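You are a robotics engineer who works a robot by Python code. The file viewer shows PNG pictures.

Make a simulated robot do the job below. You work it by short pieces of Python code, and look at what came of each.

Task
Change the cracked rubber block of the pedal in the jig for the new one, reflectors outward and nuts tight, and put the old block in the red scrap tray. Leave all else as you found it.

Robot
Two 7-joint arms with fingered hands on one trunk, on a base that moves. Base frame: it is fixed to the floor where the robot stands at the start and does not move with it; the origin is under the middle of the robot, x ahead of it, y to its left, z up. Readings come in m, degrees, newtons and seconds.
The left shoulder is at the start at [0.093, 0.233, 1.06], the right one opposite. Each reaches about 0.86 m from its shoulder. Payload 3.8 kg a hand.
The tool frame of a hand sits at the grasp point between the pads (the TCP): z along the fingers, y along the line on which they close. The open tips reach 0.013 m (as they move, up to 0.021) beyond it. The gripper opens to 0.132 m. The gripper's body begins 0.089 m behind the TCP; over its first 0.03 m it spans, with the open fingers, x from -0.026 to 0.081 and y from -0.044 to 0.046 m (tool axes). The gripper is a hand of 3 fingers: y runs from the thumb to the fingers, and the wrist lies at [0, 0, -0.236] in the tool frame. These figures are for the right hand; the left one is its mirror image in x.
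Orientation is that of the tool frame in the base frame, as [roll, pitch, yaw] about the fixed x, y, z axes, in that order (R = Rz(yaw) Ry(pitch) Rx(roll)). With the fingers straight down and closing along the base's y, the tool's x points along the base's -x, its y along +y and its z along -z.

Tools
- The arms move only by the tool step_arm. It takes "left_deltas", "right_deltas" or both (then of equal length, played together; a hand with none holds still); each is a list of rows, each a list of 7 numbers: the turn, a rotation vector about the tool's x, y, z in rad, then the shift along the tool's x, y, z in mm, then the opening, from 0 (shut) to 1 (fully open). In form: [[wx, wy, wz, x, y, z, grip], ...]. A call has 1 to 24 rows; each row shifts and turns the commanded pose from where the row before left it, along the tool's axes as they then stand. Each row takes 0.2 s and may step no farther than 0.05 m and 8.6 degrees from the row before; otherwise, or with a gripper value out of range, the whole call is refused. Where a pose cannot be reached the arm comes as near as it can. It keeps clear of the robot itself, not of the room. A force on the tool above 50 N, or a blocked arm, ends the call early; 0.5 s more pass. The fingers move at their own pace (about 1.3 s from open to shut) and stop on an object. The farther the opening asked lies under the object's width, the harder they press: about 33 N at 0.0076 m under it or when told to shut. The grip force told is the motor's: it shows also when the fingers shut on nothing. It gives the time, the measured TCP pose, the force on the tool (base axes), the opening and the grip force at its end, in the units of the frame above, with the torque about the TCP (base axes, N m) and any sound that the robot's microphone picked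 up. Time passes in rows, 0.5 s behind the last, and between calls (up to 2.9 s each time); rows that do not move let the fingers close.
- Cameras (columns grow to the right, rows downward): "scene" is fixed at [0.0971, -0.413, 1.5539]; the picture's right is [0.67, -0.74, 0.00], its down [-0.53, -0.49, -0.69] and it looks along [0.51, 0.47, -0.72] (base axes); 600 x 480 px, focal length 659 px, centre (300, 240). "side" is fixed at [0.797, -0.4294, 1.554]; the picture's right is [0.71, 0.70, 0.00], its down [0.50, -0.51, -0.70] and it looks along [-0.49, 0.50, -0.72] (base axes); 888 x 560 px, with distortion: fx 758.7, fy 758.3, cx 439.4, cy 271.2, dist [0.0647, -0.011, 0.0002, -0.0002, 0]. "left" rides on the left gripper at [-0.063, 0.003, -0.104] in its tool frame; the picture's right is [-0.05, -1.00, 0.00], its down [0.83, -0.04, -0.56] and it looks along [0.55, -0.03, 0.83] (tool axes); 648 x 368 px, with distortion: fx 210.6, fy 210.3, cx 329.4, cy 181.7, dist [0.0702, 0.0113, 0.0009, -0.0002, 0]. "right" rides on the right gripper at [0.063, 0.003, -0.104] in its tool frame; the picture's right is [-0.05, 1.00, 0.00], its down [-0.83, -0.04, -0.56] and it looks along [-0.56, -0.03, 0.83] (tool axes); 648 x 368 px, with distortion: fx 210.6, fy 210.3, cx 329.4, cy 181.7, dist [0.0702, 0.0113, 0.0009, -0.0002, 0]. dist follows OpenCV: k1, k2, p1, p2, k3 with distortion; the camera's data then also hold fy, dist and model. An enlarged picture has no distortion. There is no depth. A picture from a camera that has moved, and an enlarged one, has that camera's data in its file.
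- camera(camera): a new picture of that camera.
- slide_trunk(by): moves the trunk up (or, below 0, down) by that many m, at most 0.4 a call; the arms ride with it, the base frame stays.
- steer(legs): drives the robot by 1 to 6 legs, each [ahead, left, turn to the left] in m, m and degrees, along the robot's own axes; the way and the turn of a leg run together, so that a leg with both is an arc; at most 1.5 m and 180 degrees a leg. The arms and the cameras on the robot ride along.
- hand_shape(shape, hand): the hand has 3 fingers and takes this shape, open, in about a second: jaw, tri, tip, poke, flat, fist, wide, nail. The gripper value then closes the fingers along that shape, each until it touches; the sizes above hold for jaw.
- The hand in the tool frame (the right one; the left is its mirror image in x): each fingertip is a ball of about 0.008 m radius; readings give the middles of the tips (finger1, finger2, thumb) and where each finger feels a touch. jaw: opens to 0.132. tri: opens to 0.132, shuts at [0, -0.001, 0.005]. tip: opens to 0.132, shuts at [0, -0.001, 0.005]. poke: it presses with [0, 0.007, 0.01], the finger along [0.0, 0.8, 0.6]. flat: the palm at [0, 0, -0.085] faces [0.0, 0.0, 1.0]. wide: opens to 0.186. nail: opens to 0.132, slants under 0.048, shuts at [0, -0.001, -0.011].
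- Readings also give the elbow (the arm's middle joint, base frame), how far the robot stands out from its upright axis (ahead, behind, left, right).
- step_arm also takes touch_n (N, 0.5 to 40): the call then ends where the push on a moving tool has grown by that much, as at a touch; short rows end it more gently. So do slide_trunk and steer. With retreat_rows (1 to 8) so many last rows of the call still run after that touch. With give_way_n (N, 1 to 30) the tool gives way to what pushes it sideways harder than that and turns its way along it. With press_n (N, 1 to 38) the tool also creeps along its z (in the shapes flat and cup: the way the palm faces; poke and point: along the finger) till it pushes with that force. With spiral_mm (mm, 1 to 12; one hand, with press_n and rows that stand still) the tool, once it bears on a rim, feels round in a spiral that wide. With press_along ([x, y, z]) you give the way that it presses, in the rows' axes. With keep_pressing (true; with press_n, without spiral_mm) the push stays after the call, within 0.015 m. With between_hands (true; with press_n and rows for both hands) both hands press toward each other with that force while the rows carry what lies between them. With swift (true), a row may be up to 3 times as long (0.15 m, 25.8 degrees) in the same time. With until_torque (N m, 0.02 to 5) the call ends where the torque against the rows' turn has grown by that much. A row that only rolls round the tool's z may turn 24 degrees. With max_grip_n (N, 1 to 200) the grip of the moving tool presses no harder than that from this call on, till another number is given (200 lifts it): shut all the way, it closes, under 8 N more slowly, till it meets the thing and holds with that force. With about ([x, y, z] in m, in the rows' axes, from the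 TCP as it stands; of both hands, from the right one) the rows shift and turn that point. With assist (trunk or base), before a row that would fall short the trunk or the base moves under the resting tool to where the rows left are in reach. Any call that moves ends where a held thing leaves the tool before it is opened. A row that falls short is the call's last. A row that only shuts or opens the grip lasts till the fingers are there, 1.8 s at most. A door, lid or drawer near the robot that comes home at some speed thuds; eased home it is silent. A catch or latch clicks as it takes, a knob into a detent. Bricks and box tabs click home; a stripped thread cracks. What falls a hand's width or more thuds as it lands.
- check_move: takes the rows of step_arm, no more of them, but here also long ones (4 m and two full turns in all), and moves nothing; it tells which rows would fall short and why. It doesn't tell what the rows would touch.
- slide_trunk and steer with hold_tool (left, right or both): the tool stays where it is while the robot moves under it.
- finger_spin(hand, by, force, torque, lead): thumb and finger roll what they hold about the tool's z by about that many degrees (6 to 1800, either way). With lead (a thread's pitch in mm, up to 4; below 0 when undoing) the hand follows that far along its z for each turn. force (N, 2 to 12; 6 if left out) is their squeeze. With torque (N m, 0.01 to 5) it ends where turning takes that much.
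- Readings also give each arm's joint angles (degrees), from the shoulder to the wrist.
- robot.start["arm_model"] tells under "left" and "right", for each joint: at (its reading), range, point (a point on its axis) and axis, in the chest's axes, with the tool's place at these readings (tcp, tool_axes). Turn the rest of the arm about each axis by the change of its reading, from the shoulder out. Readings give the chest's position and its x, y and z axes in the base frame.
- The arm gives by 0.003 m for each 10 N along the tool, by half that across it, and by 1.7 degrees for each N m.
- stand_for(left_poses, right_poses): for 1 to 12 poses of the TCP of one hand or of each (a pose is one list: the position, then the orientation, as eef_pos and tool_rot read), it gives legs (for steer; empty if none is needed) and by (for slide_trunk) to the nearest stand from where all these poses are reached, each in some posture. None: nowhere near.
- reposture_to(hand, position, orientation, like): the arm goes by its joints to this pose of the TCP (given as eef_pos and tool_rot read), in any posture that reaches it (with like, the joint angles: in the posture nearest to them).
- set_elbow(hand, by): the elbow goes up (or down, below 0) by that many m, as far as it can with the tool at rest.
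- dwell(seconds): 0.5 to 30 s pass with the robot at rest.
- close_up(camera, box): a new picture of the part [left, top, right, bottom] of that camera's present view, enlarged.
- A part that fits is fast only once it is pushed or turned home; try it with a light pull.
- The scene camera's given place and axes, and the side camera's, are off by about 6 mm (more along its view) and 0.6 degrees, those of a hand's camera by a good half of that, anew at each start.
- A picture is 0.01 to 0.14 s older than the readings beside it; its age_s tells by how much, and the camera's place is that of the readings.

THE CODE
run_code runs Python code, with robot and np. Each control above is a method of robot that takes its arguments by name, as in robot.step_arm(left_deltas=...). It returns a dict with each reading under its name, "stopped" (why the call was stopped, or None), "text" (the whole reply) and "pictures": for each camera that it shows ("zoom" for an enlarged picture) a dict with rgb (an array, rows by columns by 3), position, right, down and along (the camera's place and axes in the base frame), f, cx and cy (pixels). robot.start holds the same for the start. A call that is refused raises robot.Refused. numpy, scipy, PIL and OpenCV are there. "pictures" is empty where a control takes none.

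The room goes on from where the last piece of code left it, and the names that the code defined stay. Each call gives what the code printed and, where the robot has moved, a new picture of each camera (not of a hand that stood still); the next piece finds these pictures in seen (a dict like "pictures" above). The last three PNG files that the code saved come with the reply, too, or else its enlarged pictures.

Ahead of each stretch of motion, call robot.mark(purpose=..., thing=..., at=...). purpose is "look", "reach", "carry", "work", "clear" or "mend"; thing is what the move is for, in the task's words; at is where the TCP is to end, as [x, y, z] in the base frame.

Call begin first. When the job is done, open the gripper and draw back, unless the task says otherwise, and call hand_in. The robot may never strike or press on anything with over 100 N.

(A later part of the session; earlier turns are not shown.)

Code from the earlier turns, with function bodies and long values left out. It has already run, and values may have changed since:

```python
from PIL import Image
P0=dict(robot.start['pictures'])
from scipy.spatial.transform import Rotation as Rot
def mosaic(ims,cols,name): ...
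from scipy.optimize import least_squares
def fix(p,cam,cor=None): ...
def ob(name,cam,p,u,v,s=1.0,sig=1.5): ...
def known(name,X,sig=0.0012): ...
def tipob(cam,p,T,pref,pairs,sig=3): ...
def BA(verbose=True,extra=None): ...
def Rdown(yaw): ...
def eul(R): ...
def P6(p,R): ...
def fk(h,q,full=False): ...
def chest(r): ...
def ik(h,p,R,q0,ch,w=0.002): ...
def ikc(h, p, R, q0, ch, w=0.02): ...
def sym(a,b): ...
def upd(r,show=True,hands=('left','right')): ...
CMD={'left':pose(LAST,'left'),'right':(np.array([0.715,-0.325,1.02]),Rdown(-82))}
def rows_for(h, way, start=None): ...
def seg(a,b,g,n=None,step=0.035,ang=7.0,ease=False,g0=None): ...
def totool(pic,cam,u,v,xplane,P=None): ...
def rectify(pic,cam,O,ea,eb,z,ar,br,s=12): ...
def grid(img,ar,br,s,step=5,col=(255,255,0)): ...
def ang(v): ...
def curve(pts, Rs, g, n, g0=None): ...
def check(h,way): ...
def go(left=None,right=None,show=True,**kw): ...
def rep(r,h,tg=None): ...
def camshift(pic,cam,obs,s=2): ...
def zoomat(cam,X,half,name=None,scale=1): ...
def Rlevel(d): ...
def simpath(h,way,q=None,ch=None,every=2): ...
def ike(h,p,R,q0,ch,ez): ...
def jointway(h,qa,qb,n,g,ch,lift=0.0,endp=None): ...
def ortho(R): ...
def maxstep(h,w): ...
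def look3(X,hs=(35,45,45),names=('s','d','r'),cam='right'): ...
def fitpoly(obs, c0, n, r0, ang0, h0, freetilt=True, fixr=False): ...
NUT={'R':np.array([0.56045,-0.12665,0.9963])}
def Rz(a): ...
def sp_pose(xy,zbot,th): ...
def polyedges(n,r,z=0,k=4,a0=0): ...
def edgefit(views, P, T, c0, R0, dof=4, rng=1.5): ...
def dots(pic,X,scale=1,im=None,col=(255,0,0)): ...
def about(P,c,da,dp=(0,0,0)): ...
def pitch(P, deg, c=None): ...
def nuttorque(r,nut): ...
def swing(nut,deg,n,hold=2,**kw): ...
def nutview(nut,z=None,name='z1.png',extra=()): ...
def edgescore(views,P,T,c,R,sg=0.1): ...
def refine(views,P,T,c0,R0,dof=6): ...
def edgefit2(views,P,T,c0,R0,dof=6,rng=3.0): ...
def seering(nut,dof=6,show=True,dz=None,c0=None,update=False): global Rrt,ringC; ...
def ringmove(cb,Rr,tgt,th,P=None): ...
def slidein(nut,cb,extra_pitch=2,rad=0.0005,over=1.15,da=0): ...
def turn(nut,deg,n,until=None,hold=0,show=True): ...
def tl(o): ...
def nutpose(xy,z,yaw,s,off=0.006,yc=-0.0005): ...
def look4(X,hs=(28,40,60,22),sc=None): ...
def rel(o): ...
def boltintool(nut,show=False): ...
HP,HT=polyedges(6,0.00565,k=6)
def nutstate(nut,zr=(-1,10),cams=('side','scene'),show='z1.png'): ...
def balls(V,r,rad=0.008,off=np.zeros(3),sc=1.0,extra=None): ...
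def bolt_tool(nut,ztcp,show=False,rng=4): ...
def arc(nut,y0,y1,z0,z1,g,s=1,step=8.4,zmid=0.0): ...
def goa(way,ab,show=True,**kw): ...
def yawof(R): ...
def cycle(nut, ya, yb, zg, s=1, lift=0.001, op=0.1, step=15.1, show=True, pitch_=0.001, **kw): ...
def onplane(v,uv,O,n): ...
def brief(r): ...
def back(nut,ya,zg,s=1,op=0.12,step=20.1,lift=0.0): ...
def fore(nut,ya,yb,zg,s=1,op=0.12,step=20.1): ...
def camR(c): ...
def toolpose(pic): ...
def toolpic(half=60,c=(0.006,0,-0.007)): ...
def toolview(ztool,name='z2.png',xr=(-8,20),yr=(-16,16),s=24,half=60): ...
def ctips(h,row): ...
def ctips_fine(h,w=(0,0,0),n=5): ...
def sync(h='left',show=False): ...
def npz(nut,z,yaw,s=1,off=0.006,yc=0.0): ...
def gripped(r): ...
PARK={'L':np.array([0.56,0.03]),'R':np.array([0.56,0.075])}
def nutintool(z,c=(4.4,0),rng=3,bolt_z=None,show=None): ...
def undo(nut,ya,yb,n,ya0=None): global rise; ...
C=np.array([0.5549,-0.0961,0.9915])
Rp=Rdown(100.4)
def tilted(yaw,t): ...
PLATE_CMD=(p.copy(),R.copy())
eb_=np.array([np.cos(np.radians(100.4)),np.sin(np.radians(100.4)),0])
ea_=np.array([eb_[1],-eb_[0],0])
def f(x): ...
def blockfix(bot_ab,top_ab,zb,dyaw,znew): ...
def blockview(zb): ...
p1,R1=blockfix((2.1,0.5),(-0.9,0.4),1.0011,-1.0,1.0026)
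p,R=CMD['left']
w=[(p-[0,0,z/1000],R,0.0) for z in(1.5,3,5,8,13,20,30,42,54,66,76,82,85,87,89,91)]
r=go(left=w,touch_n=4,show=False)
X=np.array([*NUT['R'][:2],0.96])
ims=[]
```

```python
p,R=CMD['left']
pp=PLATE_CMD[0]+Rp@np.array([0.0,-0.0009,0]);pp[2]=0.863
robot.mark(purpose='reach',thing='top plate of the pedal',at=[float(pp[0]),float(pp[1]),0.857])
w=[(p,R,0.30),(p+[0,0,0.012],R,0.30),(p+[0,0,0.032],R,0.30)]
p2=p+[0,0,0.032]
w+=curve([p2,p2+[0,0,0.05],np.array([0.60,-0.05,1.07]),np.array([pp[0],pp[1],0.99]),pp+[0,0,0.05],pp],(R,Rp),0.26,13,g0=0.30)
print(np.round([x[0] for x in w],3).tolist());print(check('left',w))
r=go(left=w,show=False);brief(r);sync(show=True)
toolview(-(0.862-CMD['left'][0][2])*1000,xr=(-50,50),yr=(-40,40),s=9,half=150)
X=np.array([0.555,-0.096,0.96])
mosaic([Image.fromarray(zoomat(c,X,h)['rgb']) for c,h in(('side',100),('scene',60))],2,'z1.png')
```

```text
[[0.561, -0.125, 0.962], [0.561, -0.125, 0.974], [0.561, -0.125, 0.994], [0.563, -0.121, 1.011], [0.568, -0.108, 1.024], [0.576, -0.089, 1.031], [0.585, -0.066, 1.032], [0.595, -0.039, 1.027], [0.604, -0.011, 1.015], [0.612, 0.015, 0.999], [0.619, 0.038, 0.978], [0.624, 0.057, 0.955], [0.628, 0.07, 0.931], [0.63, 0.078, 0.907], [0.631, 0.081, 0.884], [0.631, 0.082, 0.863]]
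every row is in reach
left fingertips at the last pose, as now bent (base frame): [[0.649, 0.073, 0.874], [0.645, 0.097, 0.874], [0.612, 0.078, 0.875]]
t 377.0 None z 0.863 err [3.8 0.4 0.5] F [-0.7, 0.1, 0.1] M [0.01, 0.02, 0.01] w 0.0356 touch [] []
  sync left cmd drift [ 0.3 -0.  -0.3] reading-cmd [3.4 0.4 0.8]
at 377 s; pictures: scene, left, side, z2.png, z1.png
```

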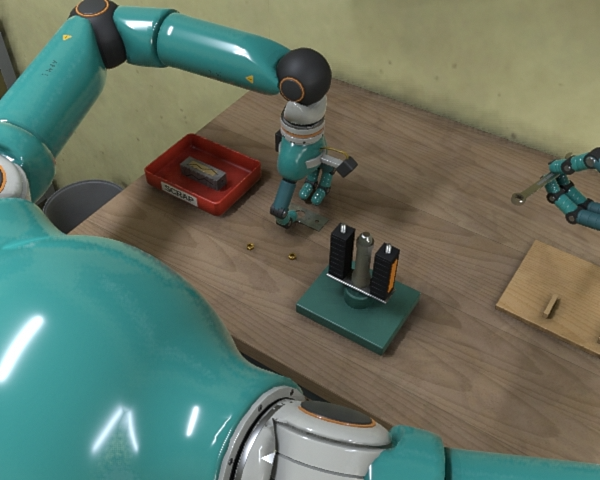

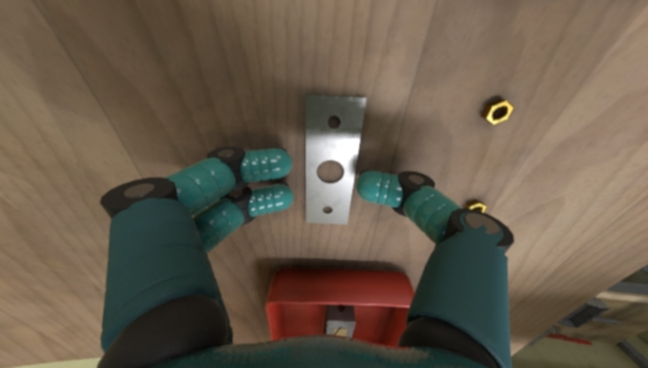

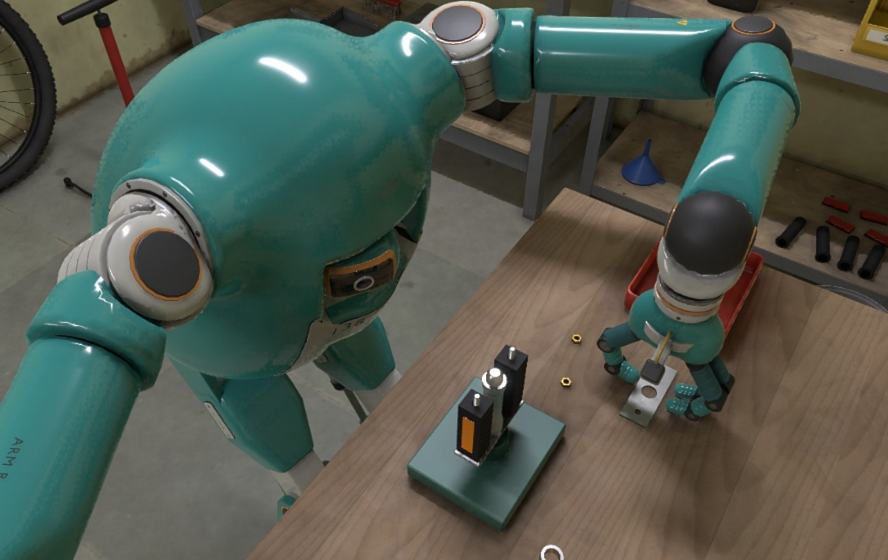

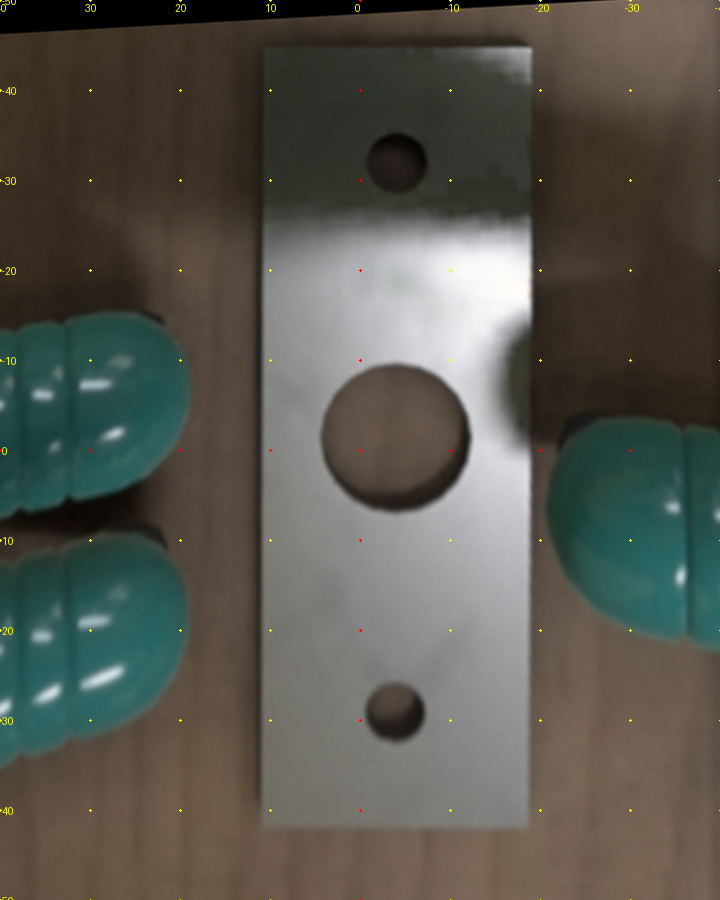

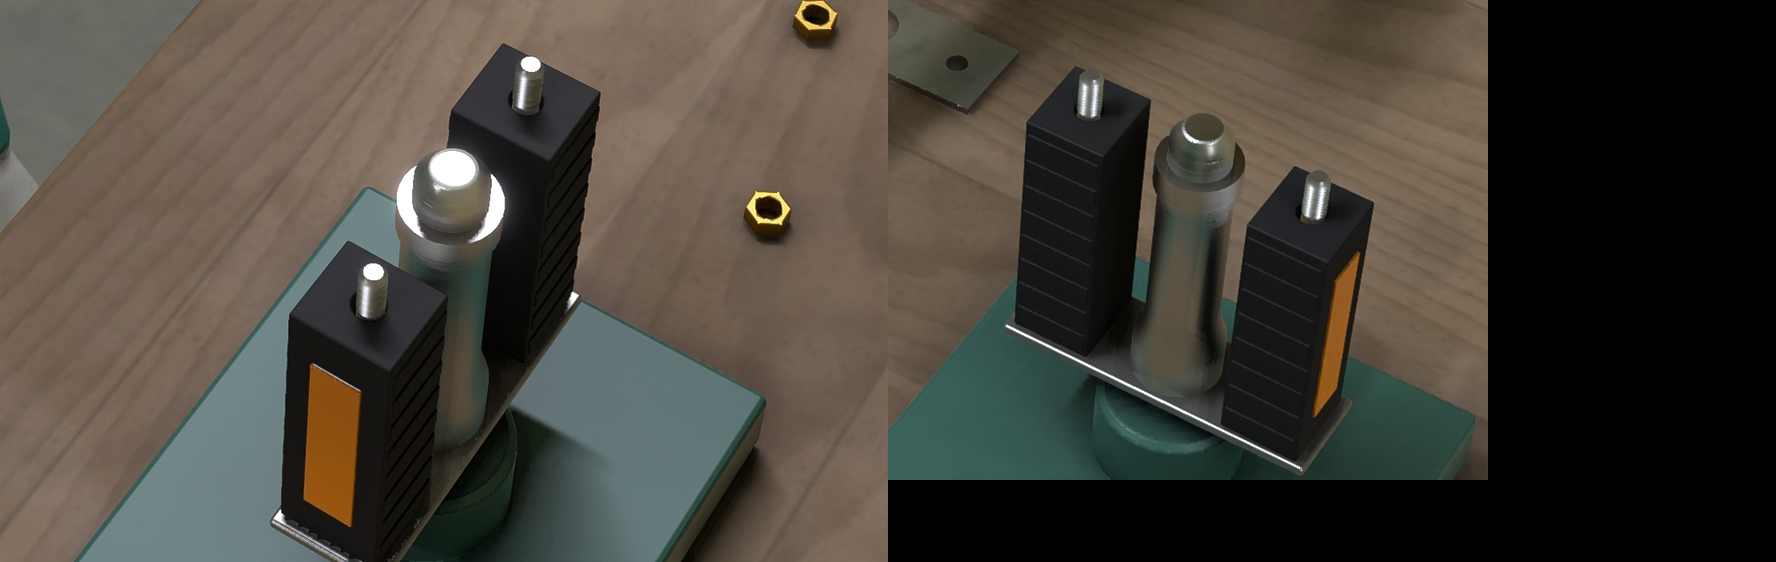

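```python
p,R=CMD['left'];p1=p+R@np.array([0.0,-0.0016,0])
w=[(np.array([p1[0],p1[1],z]),R,0.26) for z in(0.8605,0.859,0.8578,0.8568,0.8558,0.8548,0.8538)]
r=go(left=w,touch_n=2,show=False);brief(r);sync(show=True)
a=toolview(-5,None,xr=(-50,50),yr=(-30,30),s=7,half=150)
p,R=CMD['left']
r=go(left=[(p,R,0.0),(p,R,0.0)],press_n=2.5,max_grip_n=8,show=False);brief(r);print(r['left_fingertips'],r['left_finger_force']);sync(show=True)
b=toolview(-5,None,xr=(-50,50),yr=(-30,30),s=7,half=150);mosaic([a,b],2,'z2.png')
```

```text
t 378.6 stopped in row 6 (left hand): the force on the tool changed by as much as was asked; the commanded pose now lies on the row's line, as far along as the tool got z 0.8579 err [ 0.4 -1.3  0. ] F [-1.0, 0.0, -0.3] M [0.02, -0.02, 0.0] w 0.035 touch [] []
  sync left cmd drift [-0.  -0.  -0.6] reading-cmd [ 0.4 -1.3  0.7]
t 379.8 None z 0.8561 err [0. 0. 0.] F [-1.2, -0.4, 3.4] M [0.0, 0.01, -0.04] w 0.0236 touch [(-11.0, 13.7, -5.0), (13.5, 13.8, -4.7), (-4.5, -16.9, -4.6)] []
[[-0.0122, 0.0175, -0.0107], [0.012, 0.019, -0.011], [-0.0006, -0.0229, -0.0113]] 4.7
  sync left cmd drift [-1.  -1.1 -0.1] reading-cmd [1.  1.1 0.1]
at 380 s; pictures: scene, left, side, z2.png
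```

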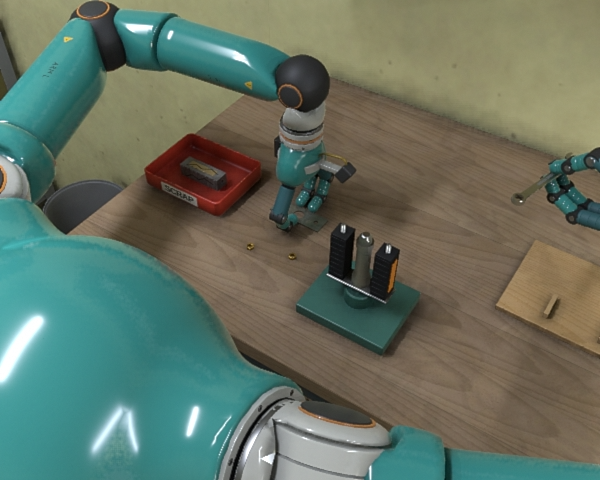

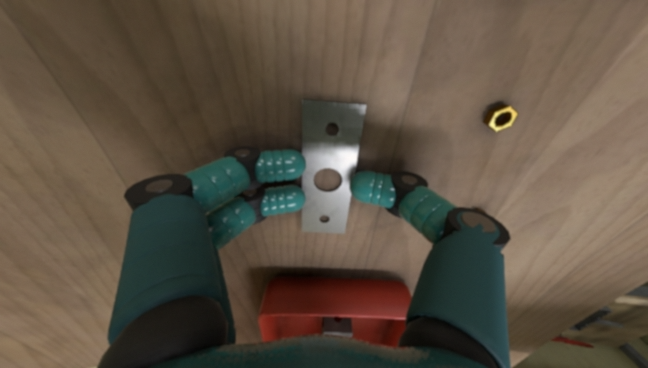

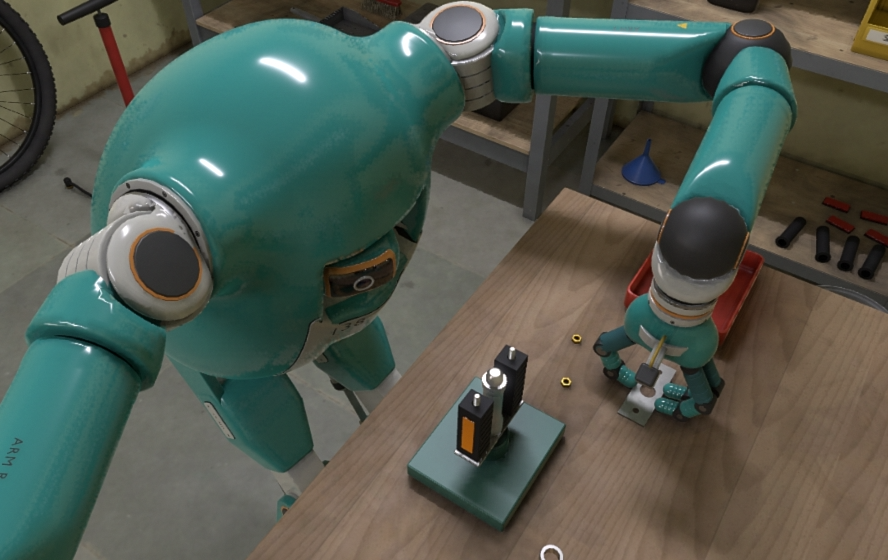

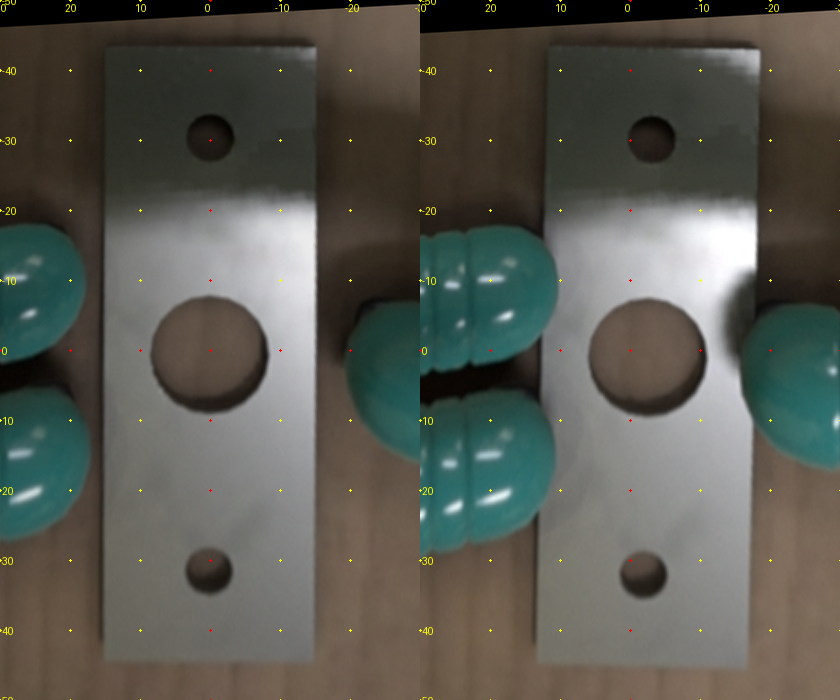

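```python
p,R=CMD['left'];Rq=Rdown(101.5)
pq=np.array([0.55488,-0.09618,1.003])-Rq@np.array([0.0022,-0.0012,0])
robot.mark(purpose='carry',thing='top plate of the pedal',at=[float(pq[0]),float(pq[1]),0.986])
r=go(left=[(p+[0,0,z],R,0.0) for z in(0.003,0.009)],show=False);brief(r)
if all(t is not None for t in (r.get('left_touch') or [None])):
    p2=CMD['left'][0]
    w=curve([p2,p2+[0,0,0.08],np.array([p2[0],p2[1]-0.01,1.04]),pq+[0.025,0.05,0.035],pq+[0,0,0.018],pq],(R,Rq),0.0,15)
    print(np.round([x[0] for x in w],3).tolist())
    r=go(left=w+[w[-1]],show=False);brief(r);sync(show=True)
CP=np.array([0.55488,-0.09618,0])
def plateview(z):
    Y=CP+[0,0,z]
    ims=[grid(rectify(zoomat(c,Y,h),c,Y,eb_,-ea_,z,(-50,50),(-20,20),14),(-50,50),(-20,20),14) for c,h in(('side',90),('scene',52))]
    mosaic(ims,1,'z1.png')
plateview(1.008);toolview(-5,xr=(-50,50),yr=(-30,30),s=9,half=150)
```

```text
t 380.7 None z 0.865 err [-0.4  1.   0.6] F [0.7, -0.2, 0.0] M [0.04, 0.03, 0.01] w 0.0219 touch [(-10.1, 13.3, -2.8), (12.2, 14.4, -3.0), (-0.4, -16.9, -2.2)] []
[[0.63, 0.081, 0.892], [0.629, 0.078, 0.919], [0.627, 0.072, 0.944], [0.624, 0.062, 0.966], [0.619, 0.049, 0.984], [0.613, 0.033, 0.999], [0.605, 0.014, 1.011], [0.597, -0.006, 1.018], [0.589, -0.026, 1.022], [0.58, -0.046, 1.024], [0.572, -0.063, 1.022], [0.566, -0.078, 1.019], [0.561, -0.089, 1.014], [0.558, -0.096, 1.009], [0.556, -0.098, 1.003]]
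t 384.0 None z 1.003 err [0.5 0.2 2.9] F [-0.8, -0.3, -0.3] M [0.02, -0.05, -0.01] w 0.0218 touch [(-11.0, 13.4, -3.0), (10.9, 14.5, -3.7), (-1.2, -15.7, -2.8)] []
  sync left cmd drift [0.  0.6 0.9] reading-cmd [ 0.5 -0.4  2. ]
at 384 s; pictures: scene, left, side, z1.png, z2.png
```

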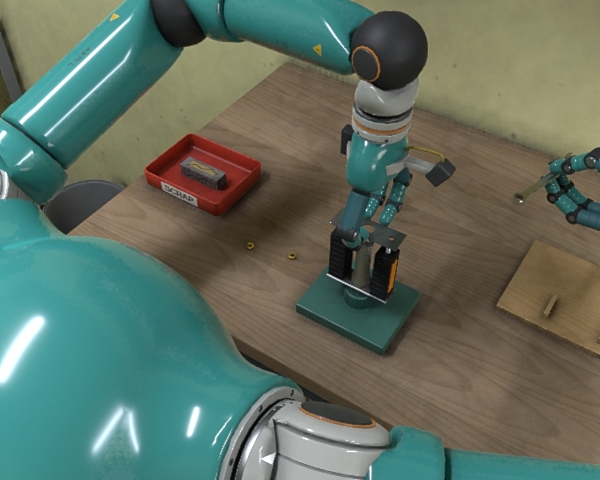

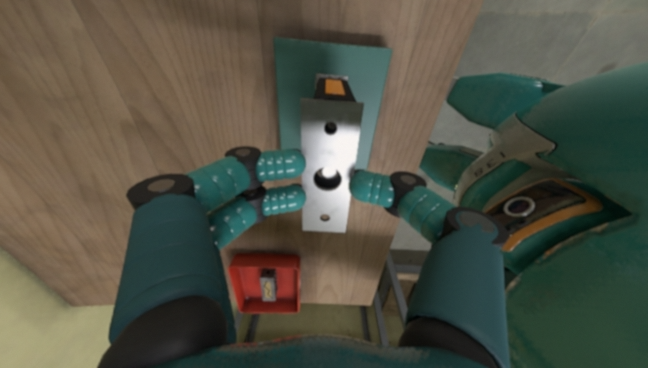

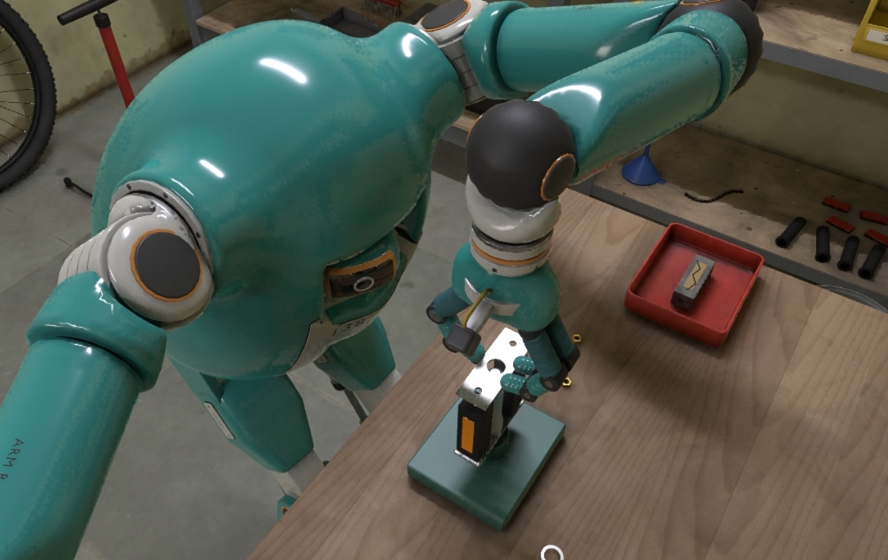

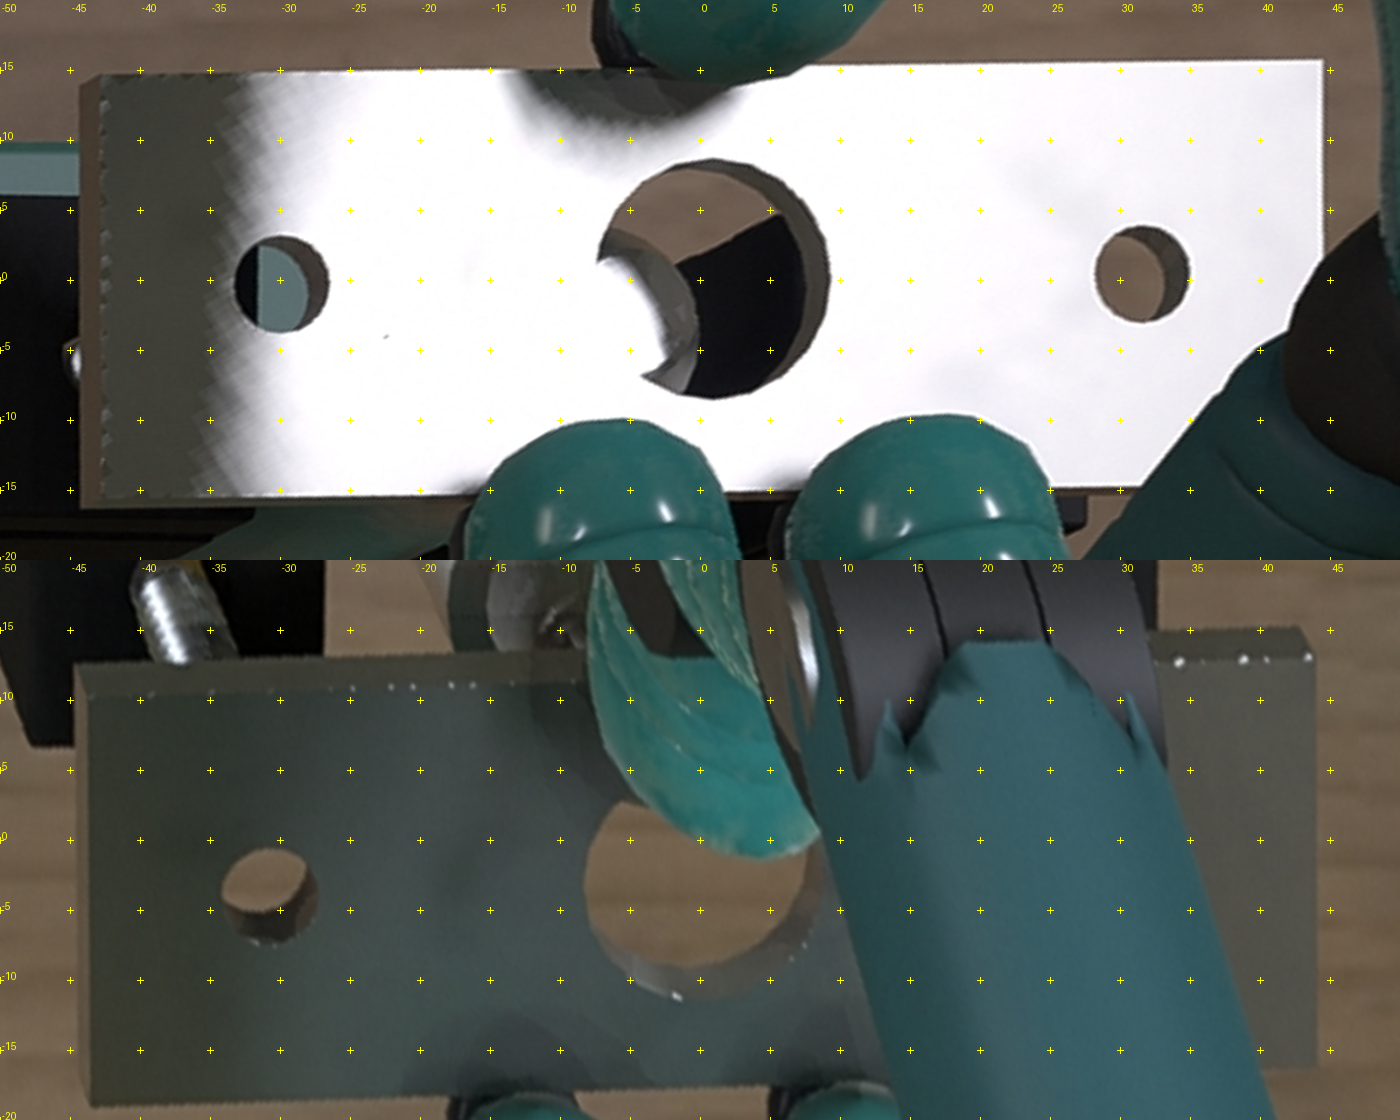

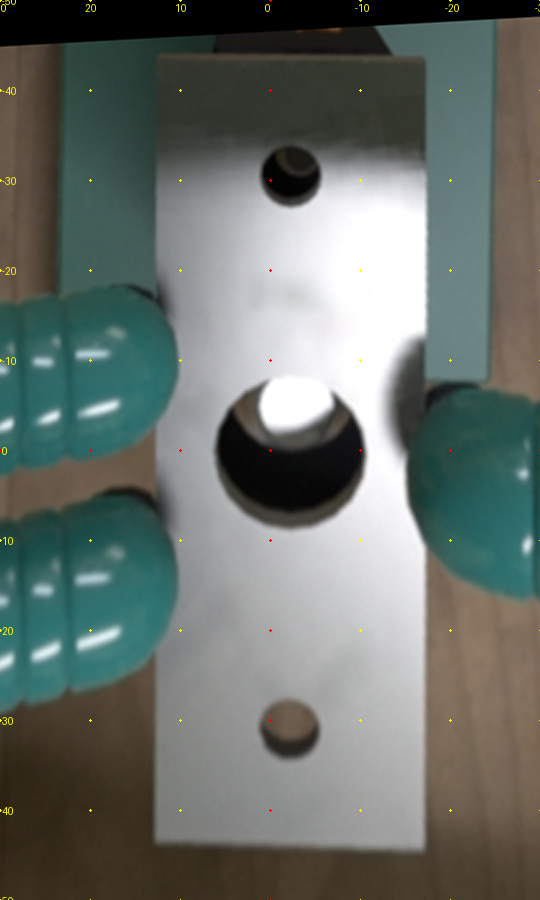

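```python
def circ(c,r,n):
    th=np.linspace(0,2*np.pi,n,endpoint=False)
    return np.stack([c[0]+r*np.cos(th),c[1]+r*np.sin(th),0*th],1),np.stack([-np.sin(th),np.cos(th),0*th],1)
def line(a,b,n):
    a,b=np.array(a,float),np.array(b,float);t=(np.arange(n)+.5)/n
    return a+np.outer(t,b-a),np.tile((b-a)/np.linalg.norm(b-a),(n,1))
Lp,Wp=43.7,14.85
parts=[circ((-31,0),3.35,24),circ((31,0),3.35,24),circ((0,0),8.4,40),line((-Lp,Wp,0),(Lp,Wp,0),40),line((-Lp,-Wp,0),(Lp,-Wp,0),40),line((-Lp,-Wp,0),(-Lp,Wp,0),16),line((Lp,-Wp,0),(Lp,Wp,0),16)]
PP=np.vstack([x[0] for x in parts])/1000;PT=np.vstack([x[1] for x in parts])
RP0=np.stack([eb_,-ea_,[0,0,1.]],1)
from scipy.optimize import minimize
def platefit(x0):
    Y=CP+[0,0,x0[2]/1000];vs=[fix(zoomat(c,Y,h),c) for c,h in(('side',90),('scene',52))]
    def P(x): return CP+RP0@np.array([x[0],x[1],x[2]])/1000,RP0@Rot.from_rotvec(np.radians(x[3:6])).as_matrix()
    x=np.array(x0,float)
    for eps in(0.5,0.25,0.15):
        s=minimize(lambda x:-sum(edgescore(vs,PP,PT,*P(x),eps)),x,method='Powell',options=dict(xtol=0.02,ftol=1e-4,direc=np.eye(6)*0.3));x=s.x
    c,Rm=P(x);mosaic([dots(v,c+PP@Rm.T,1.3) for v in vs],2,'z1.png')
    print('plate b,-a,z',np.round(x[:3],2),'rot(roll about long axis,pitch,yaw)',np.round(x[3:],2),s.fun);return c,Rm
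def rays(cam,pts,z):
    o=np.array(fix(P0[cam],cam)['position']);return [(o,CP+[0,0,z]+RP0@np.array([u,v,0])/1000) for u,v in pts]
obs=list(zip(rays('side',[(-29.9,-0.3),(0.9,0.1),(31.6,0.45),(-42.7,14.7),(-42.8,-15.4),(44.5,15.7)],1.008),[(-31,0),(0,0),(31,0),(-Lp,Wp),(-Lp,-Wp),(Lp,Wp)]))
obs+=list(zip(rays('scene',[(-30.7,-3.9),(0.1,-2.9),(-43.5,10.1),(-43.4,-19.0),(44,13),(44,-16.2)],1.008),[(-31,0),(0,0),(-Lp,Wp),(-Lp,-Wp),(Lp,Wp),(Lp,-Wp)]))
def f(x):
    c=CP+RP0@x[:3]/1000;Rm=RP0@Rot.from_rotvec(np.radians(x[3:6])).as_matrix();out=[]
    for (o,X),m in obs:
        d=(X-o)/np.linalg.norm(X-o);out.append(np.cross(c+Rm@np.array([m[0],m[1],0])/1000-o,d)*1000)
    return np.concatenate(out)
s=least_squares(f,[0,0,1010,0,0,0]);print(np.round(s.x,2),np.abs(s.fun).max())
c,Rm=platefit(s.x)
```

```text
[  -0.78   -0.69 1010.48    1.64    0.83    0.96] 0.18616554346412295
plate b,-a,z [  -0.92   -0.76 1010.61] rot(roll about long axis,pitch,yaw) [1.92 0.73 0.94] -0.5841495751505734
at 384 s; pictures: none, as the robot has not moved
```

```python
def platemove(c,Rm,z,gain=1.0):
    p,R=CMD['left'];Rc=Rot.from_rotvec(gain*Rot.from_matrix(RP0@Rm.T).as_rotvec()).as_matrix()
    t=c+gain*(CP+[0,0,c[2]]-c);t[2]=z
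    return t+Rc@(p-c),Rc@R
p,R=CMD['left'];p1,R1=platemove(c,Rm,1.0056);print(p1-p,eul(R1))
r=go(left=seg((p,R),(p1,R1),0.0,n=2)+[(p1,R1,0.0)],show=False,touch_n=3);brief(r);sync(show=True)
c,Rm=platefit([0,0,1005,0,0,0]);plateview(c[2])
```

```text
[-0.0007  0.0009 -0.005 ] [np.float64(178.06849079404495), np.float64(-0.7095601096195063), np.float64(100.57052971693795)]
t 384.9 None z 0.9989 err [-0.4 -0.3  1.3] F [-0.4, 0.3, -0.1] M [0.01, -0.01, 0.0] w 0.0215 touch [(-10.6, 12.6, -3.9), (11.6, 12.6, -3.6), (-0.5, -17.3, -2.8)] []
  sync left cmd drift [-0. -0.  0.] reading-cmd [-0.3 -0.3  1.2]
plate b,-a,z [   0.38    0.25 1005.05] rot(roll about long axis,pitch,yaw) [-3.26 -0.64  0.23] -0.562342881454384
at 385 s; pictures: scene, left, side, z1.png
```

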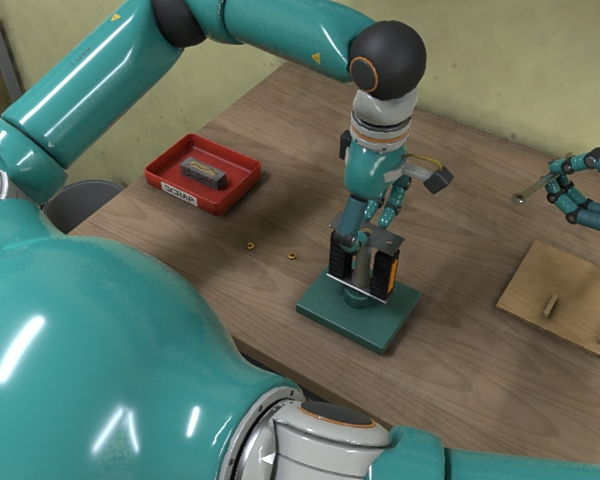

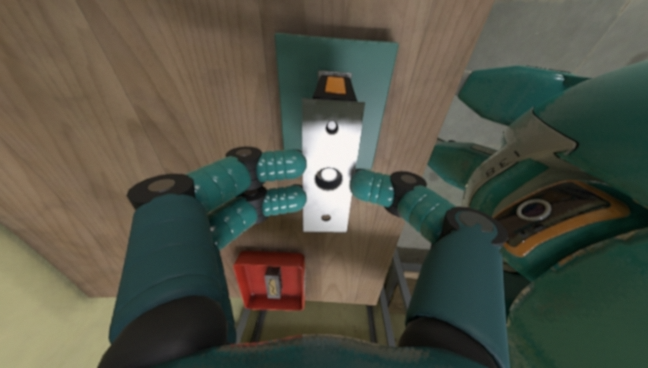

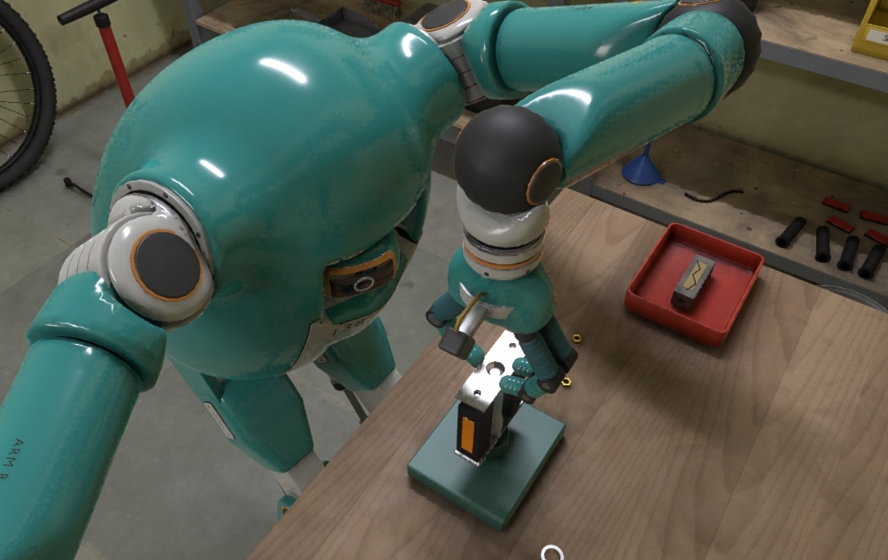

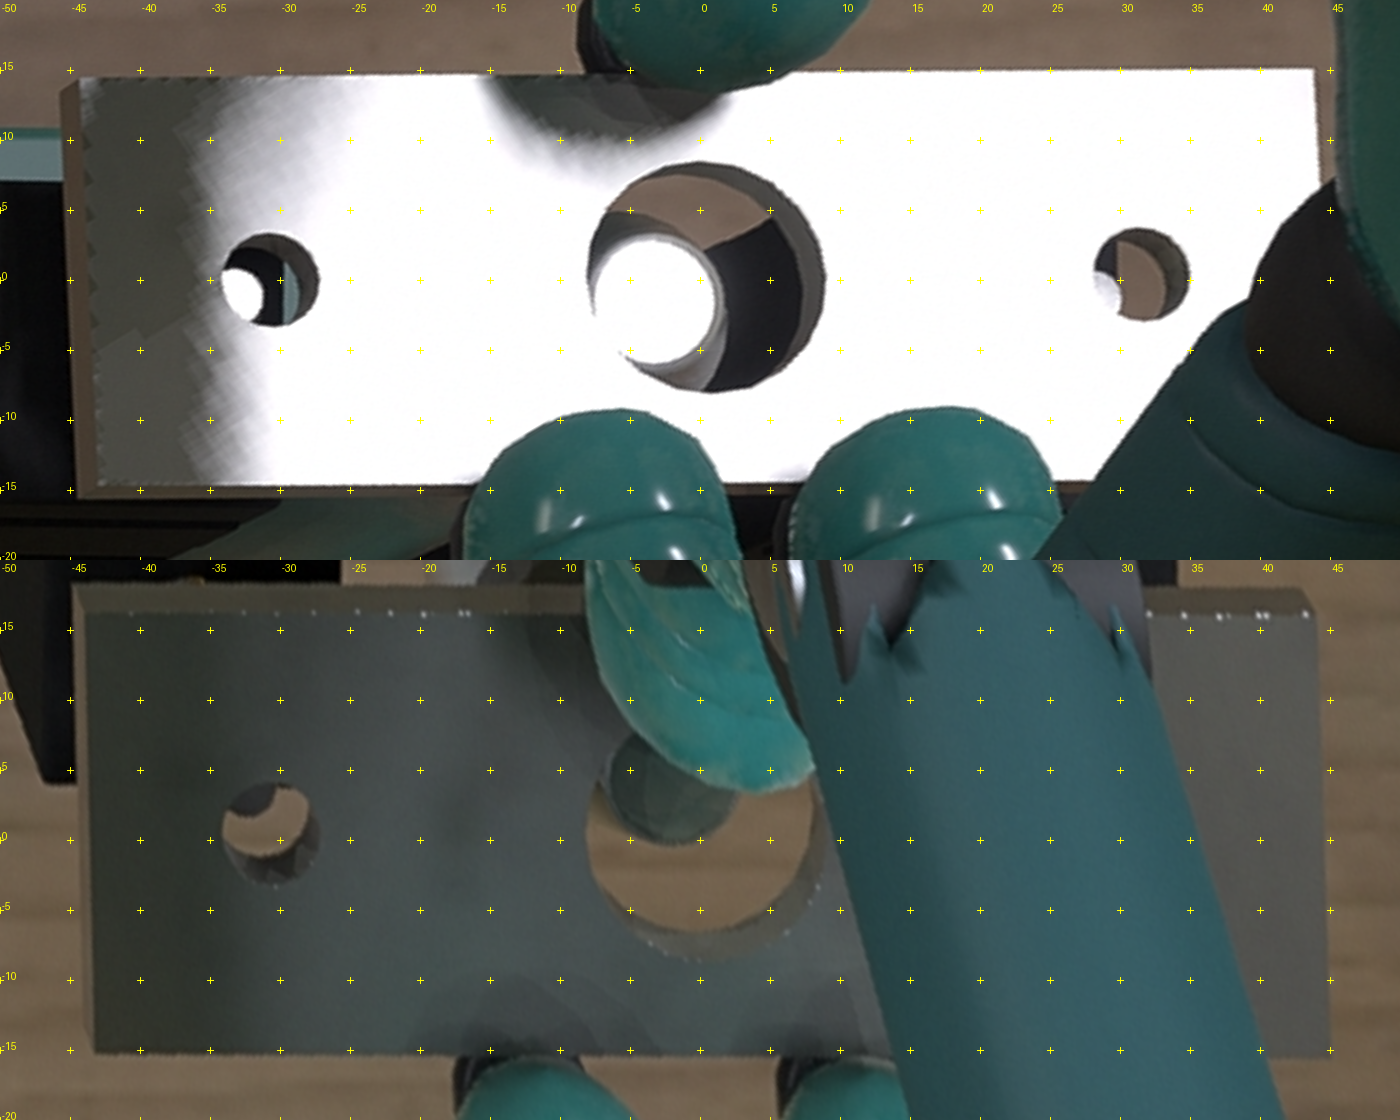

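```python
p,R=CMD['left'];p1,R1=platemove(c,Rm,c[2]-0.001,0.6);print(p1-p,eul(R1))
w=[(p1,R1,0.0)]+[(p1-[0,0,z/1000],R1,0.0) for z in(1,2,3,4.5,6,8,10,11.5,12.5,13.5,14.5,15.5,16.5)]
r=go(left=w,show=False,touch_n=2.5);brief(r);sync(show=True)
z=c[2]*1000+(CMD['left'][0][2]-p[2])*1000
c,Rm=platefit([0,0,z,0,0,0]);plateview(c[2])
Image.fromarray(zoomat('right',C,50)['rgb']).rotate(-90,expand=True).resize((552,972)).save('z3.png')
```

```text
[-0.     -0.0003 -0.001 ] [np.float64(-179.9722410048559), np.float64(-0.32645991964688853), np.float64(100.41743378411232)]
t 387.8 stopped in row 12 (left hand): the force on the tool changed by as much as was asked; the commanded pose now lies on the row's line, as far along as the tool got z 0.9871 err [ 0.5  0.2 -0. ] F [0.0, -0.9, 0.2] M [0.01, -0.02, 0.01] w 0.0208 touch [(-10.6, 12.9, -3.1), (11.5, 12.8, -3.0), (0.0, -17.2, -2.5)] []
  sync left cmd drift [-0.1 -0.1 -0.5] reading-cmd [0.5 0.3 0.5]
plate b,-a,z [ -0.63  -0.73 992.29] rot(roll about long axis,pitch,yaw) [ 0.72 -1.76 -0.1 ] -0.4321598885340473
at 388 s; pictures: scene, left, side, z1.png, z3.png
```

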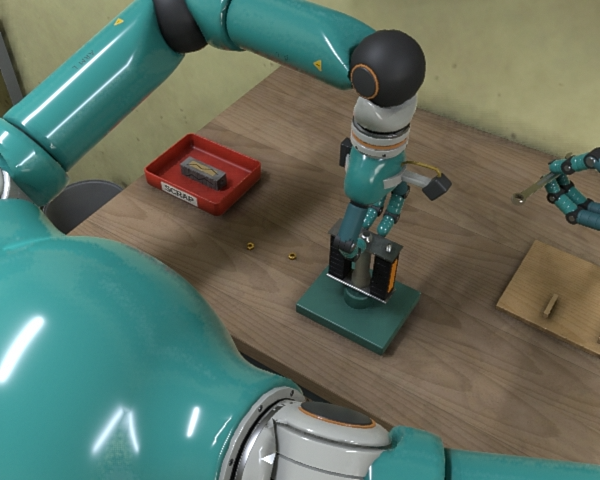

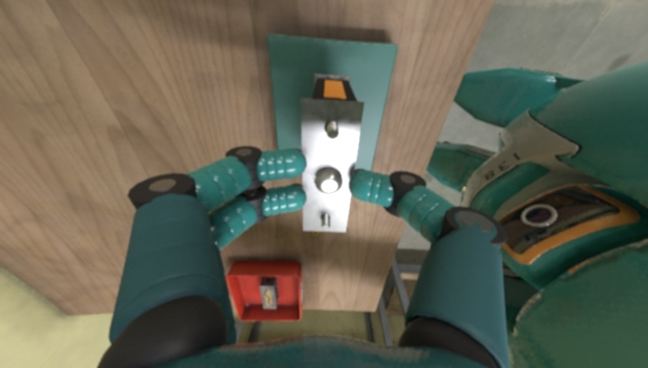

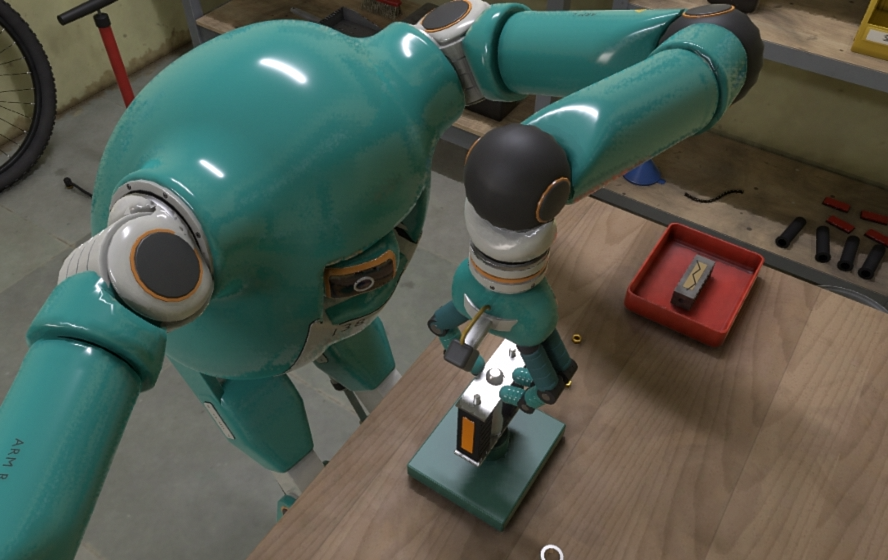

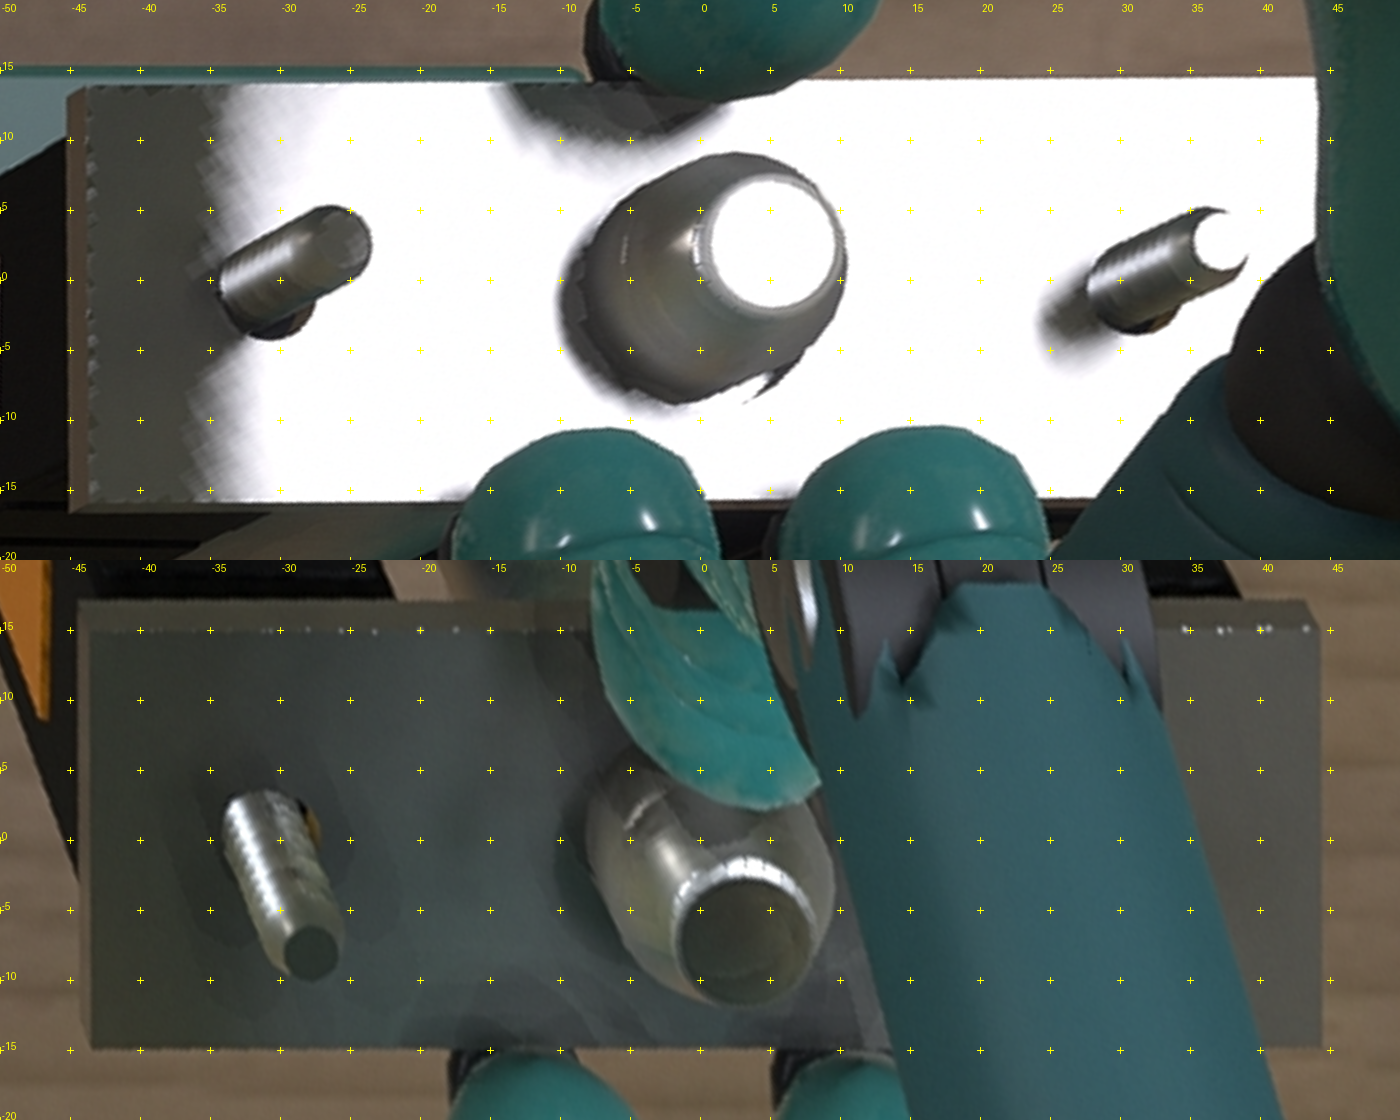

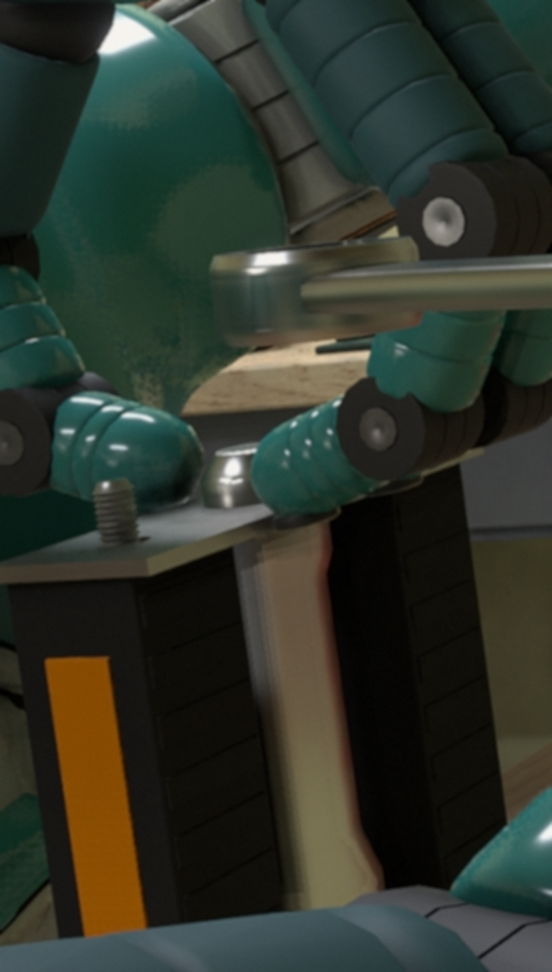

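```python
def tablenut(xy,cams=('side','scene')):
    X0=np.array([xy[0],xy[1],0.8646]);vs=[fix(zoomat(c,X0,{'side':30,'scene':18}[c]),c) for c in cams]
    def sc(x): return sum(edgescore(vs,HP,HT,X0+np.array(x[:3])/1000,Rz(x[3]),0.12))+0.6*sum(edgescore(vs,HP,HT,X0+np.array(x[:3])/1000-[0,0,0.0046],Rz(x[3]),0.12))
    g=np.arange(-3,3.1,0.4)
    b=max((sc((a,b_,0,t)),a,b_,0,t) for a in g for b_ in g for t in np.arange(0,60,6.))
    s=minimize(lambda x:-sc(x),b[1:],method='Powell',options=dict(direc=np.diag([.2,.2,.2,2]),xtol=0.02));x=s.x
    X=X0+x[:3]/1000;print(np.round(X*1000,2),'corner',round(x[3]%60,1),round(-s.fun,2))
    return X,x[3]%60,[dots(v,X+HP@Rz(x[3]).T) for v in vs]
TN={};ims=[]
for n in('R','L'):
    X,a,im=tablenut(PARK[n]);TN[n]=(X,a);ims+=im
mosaic(ims,2,'z1.png')
```

```text
[531.    88.05 864.65] corner 47.9 0.95
[559.37  29.8  864.88] corner 42.1 0.72
at 388 s; pictures: z1.png
```

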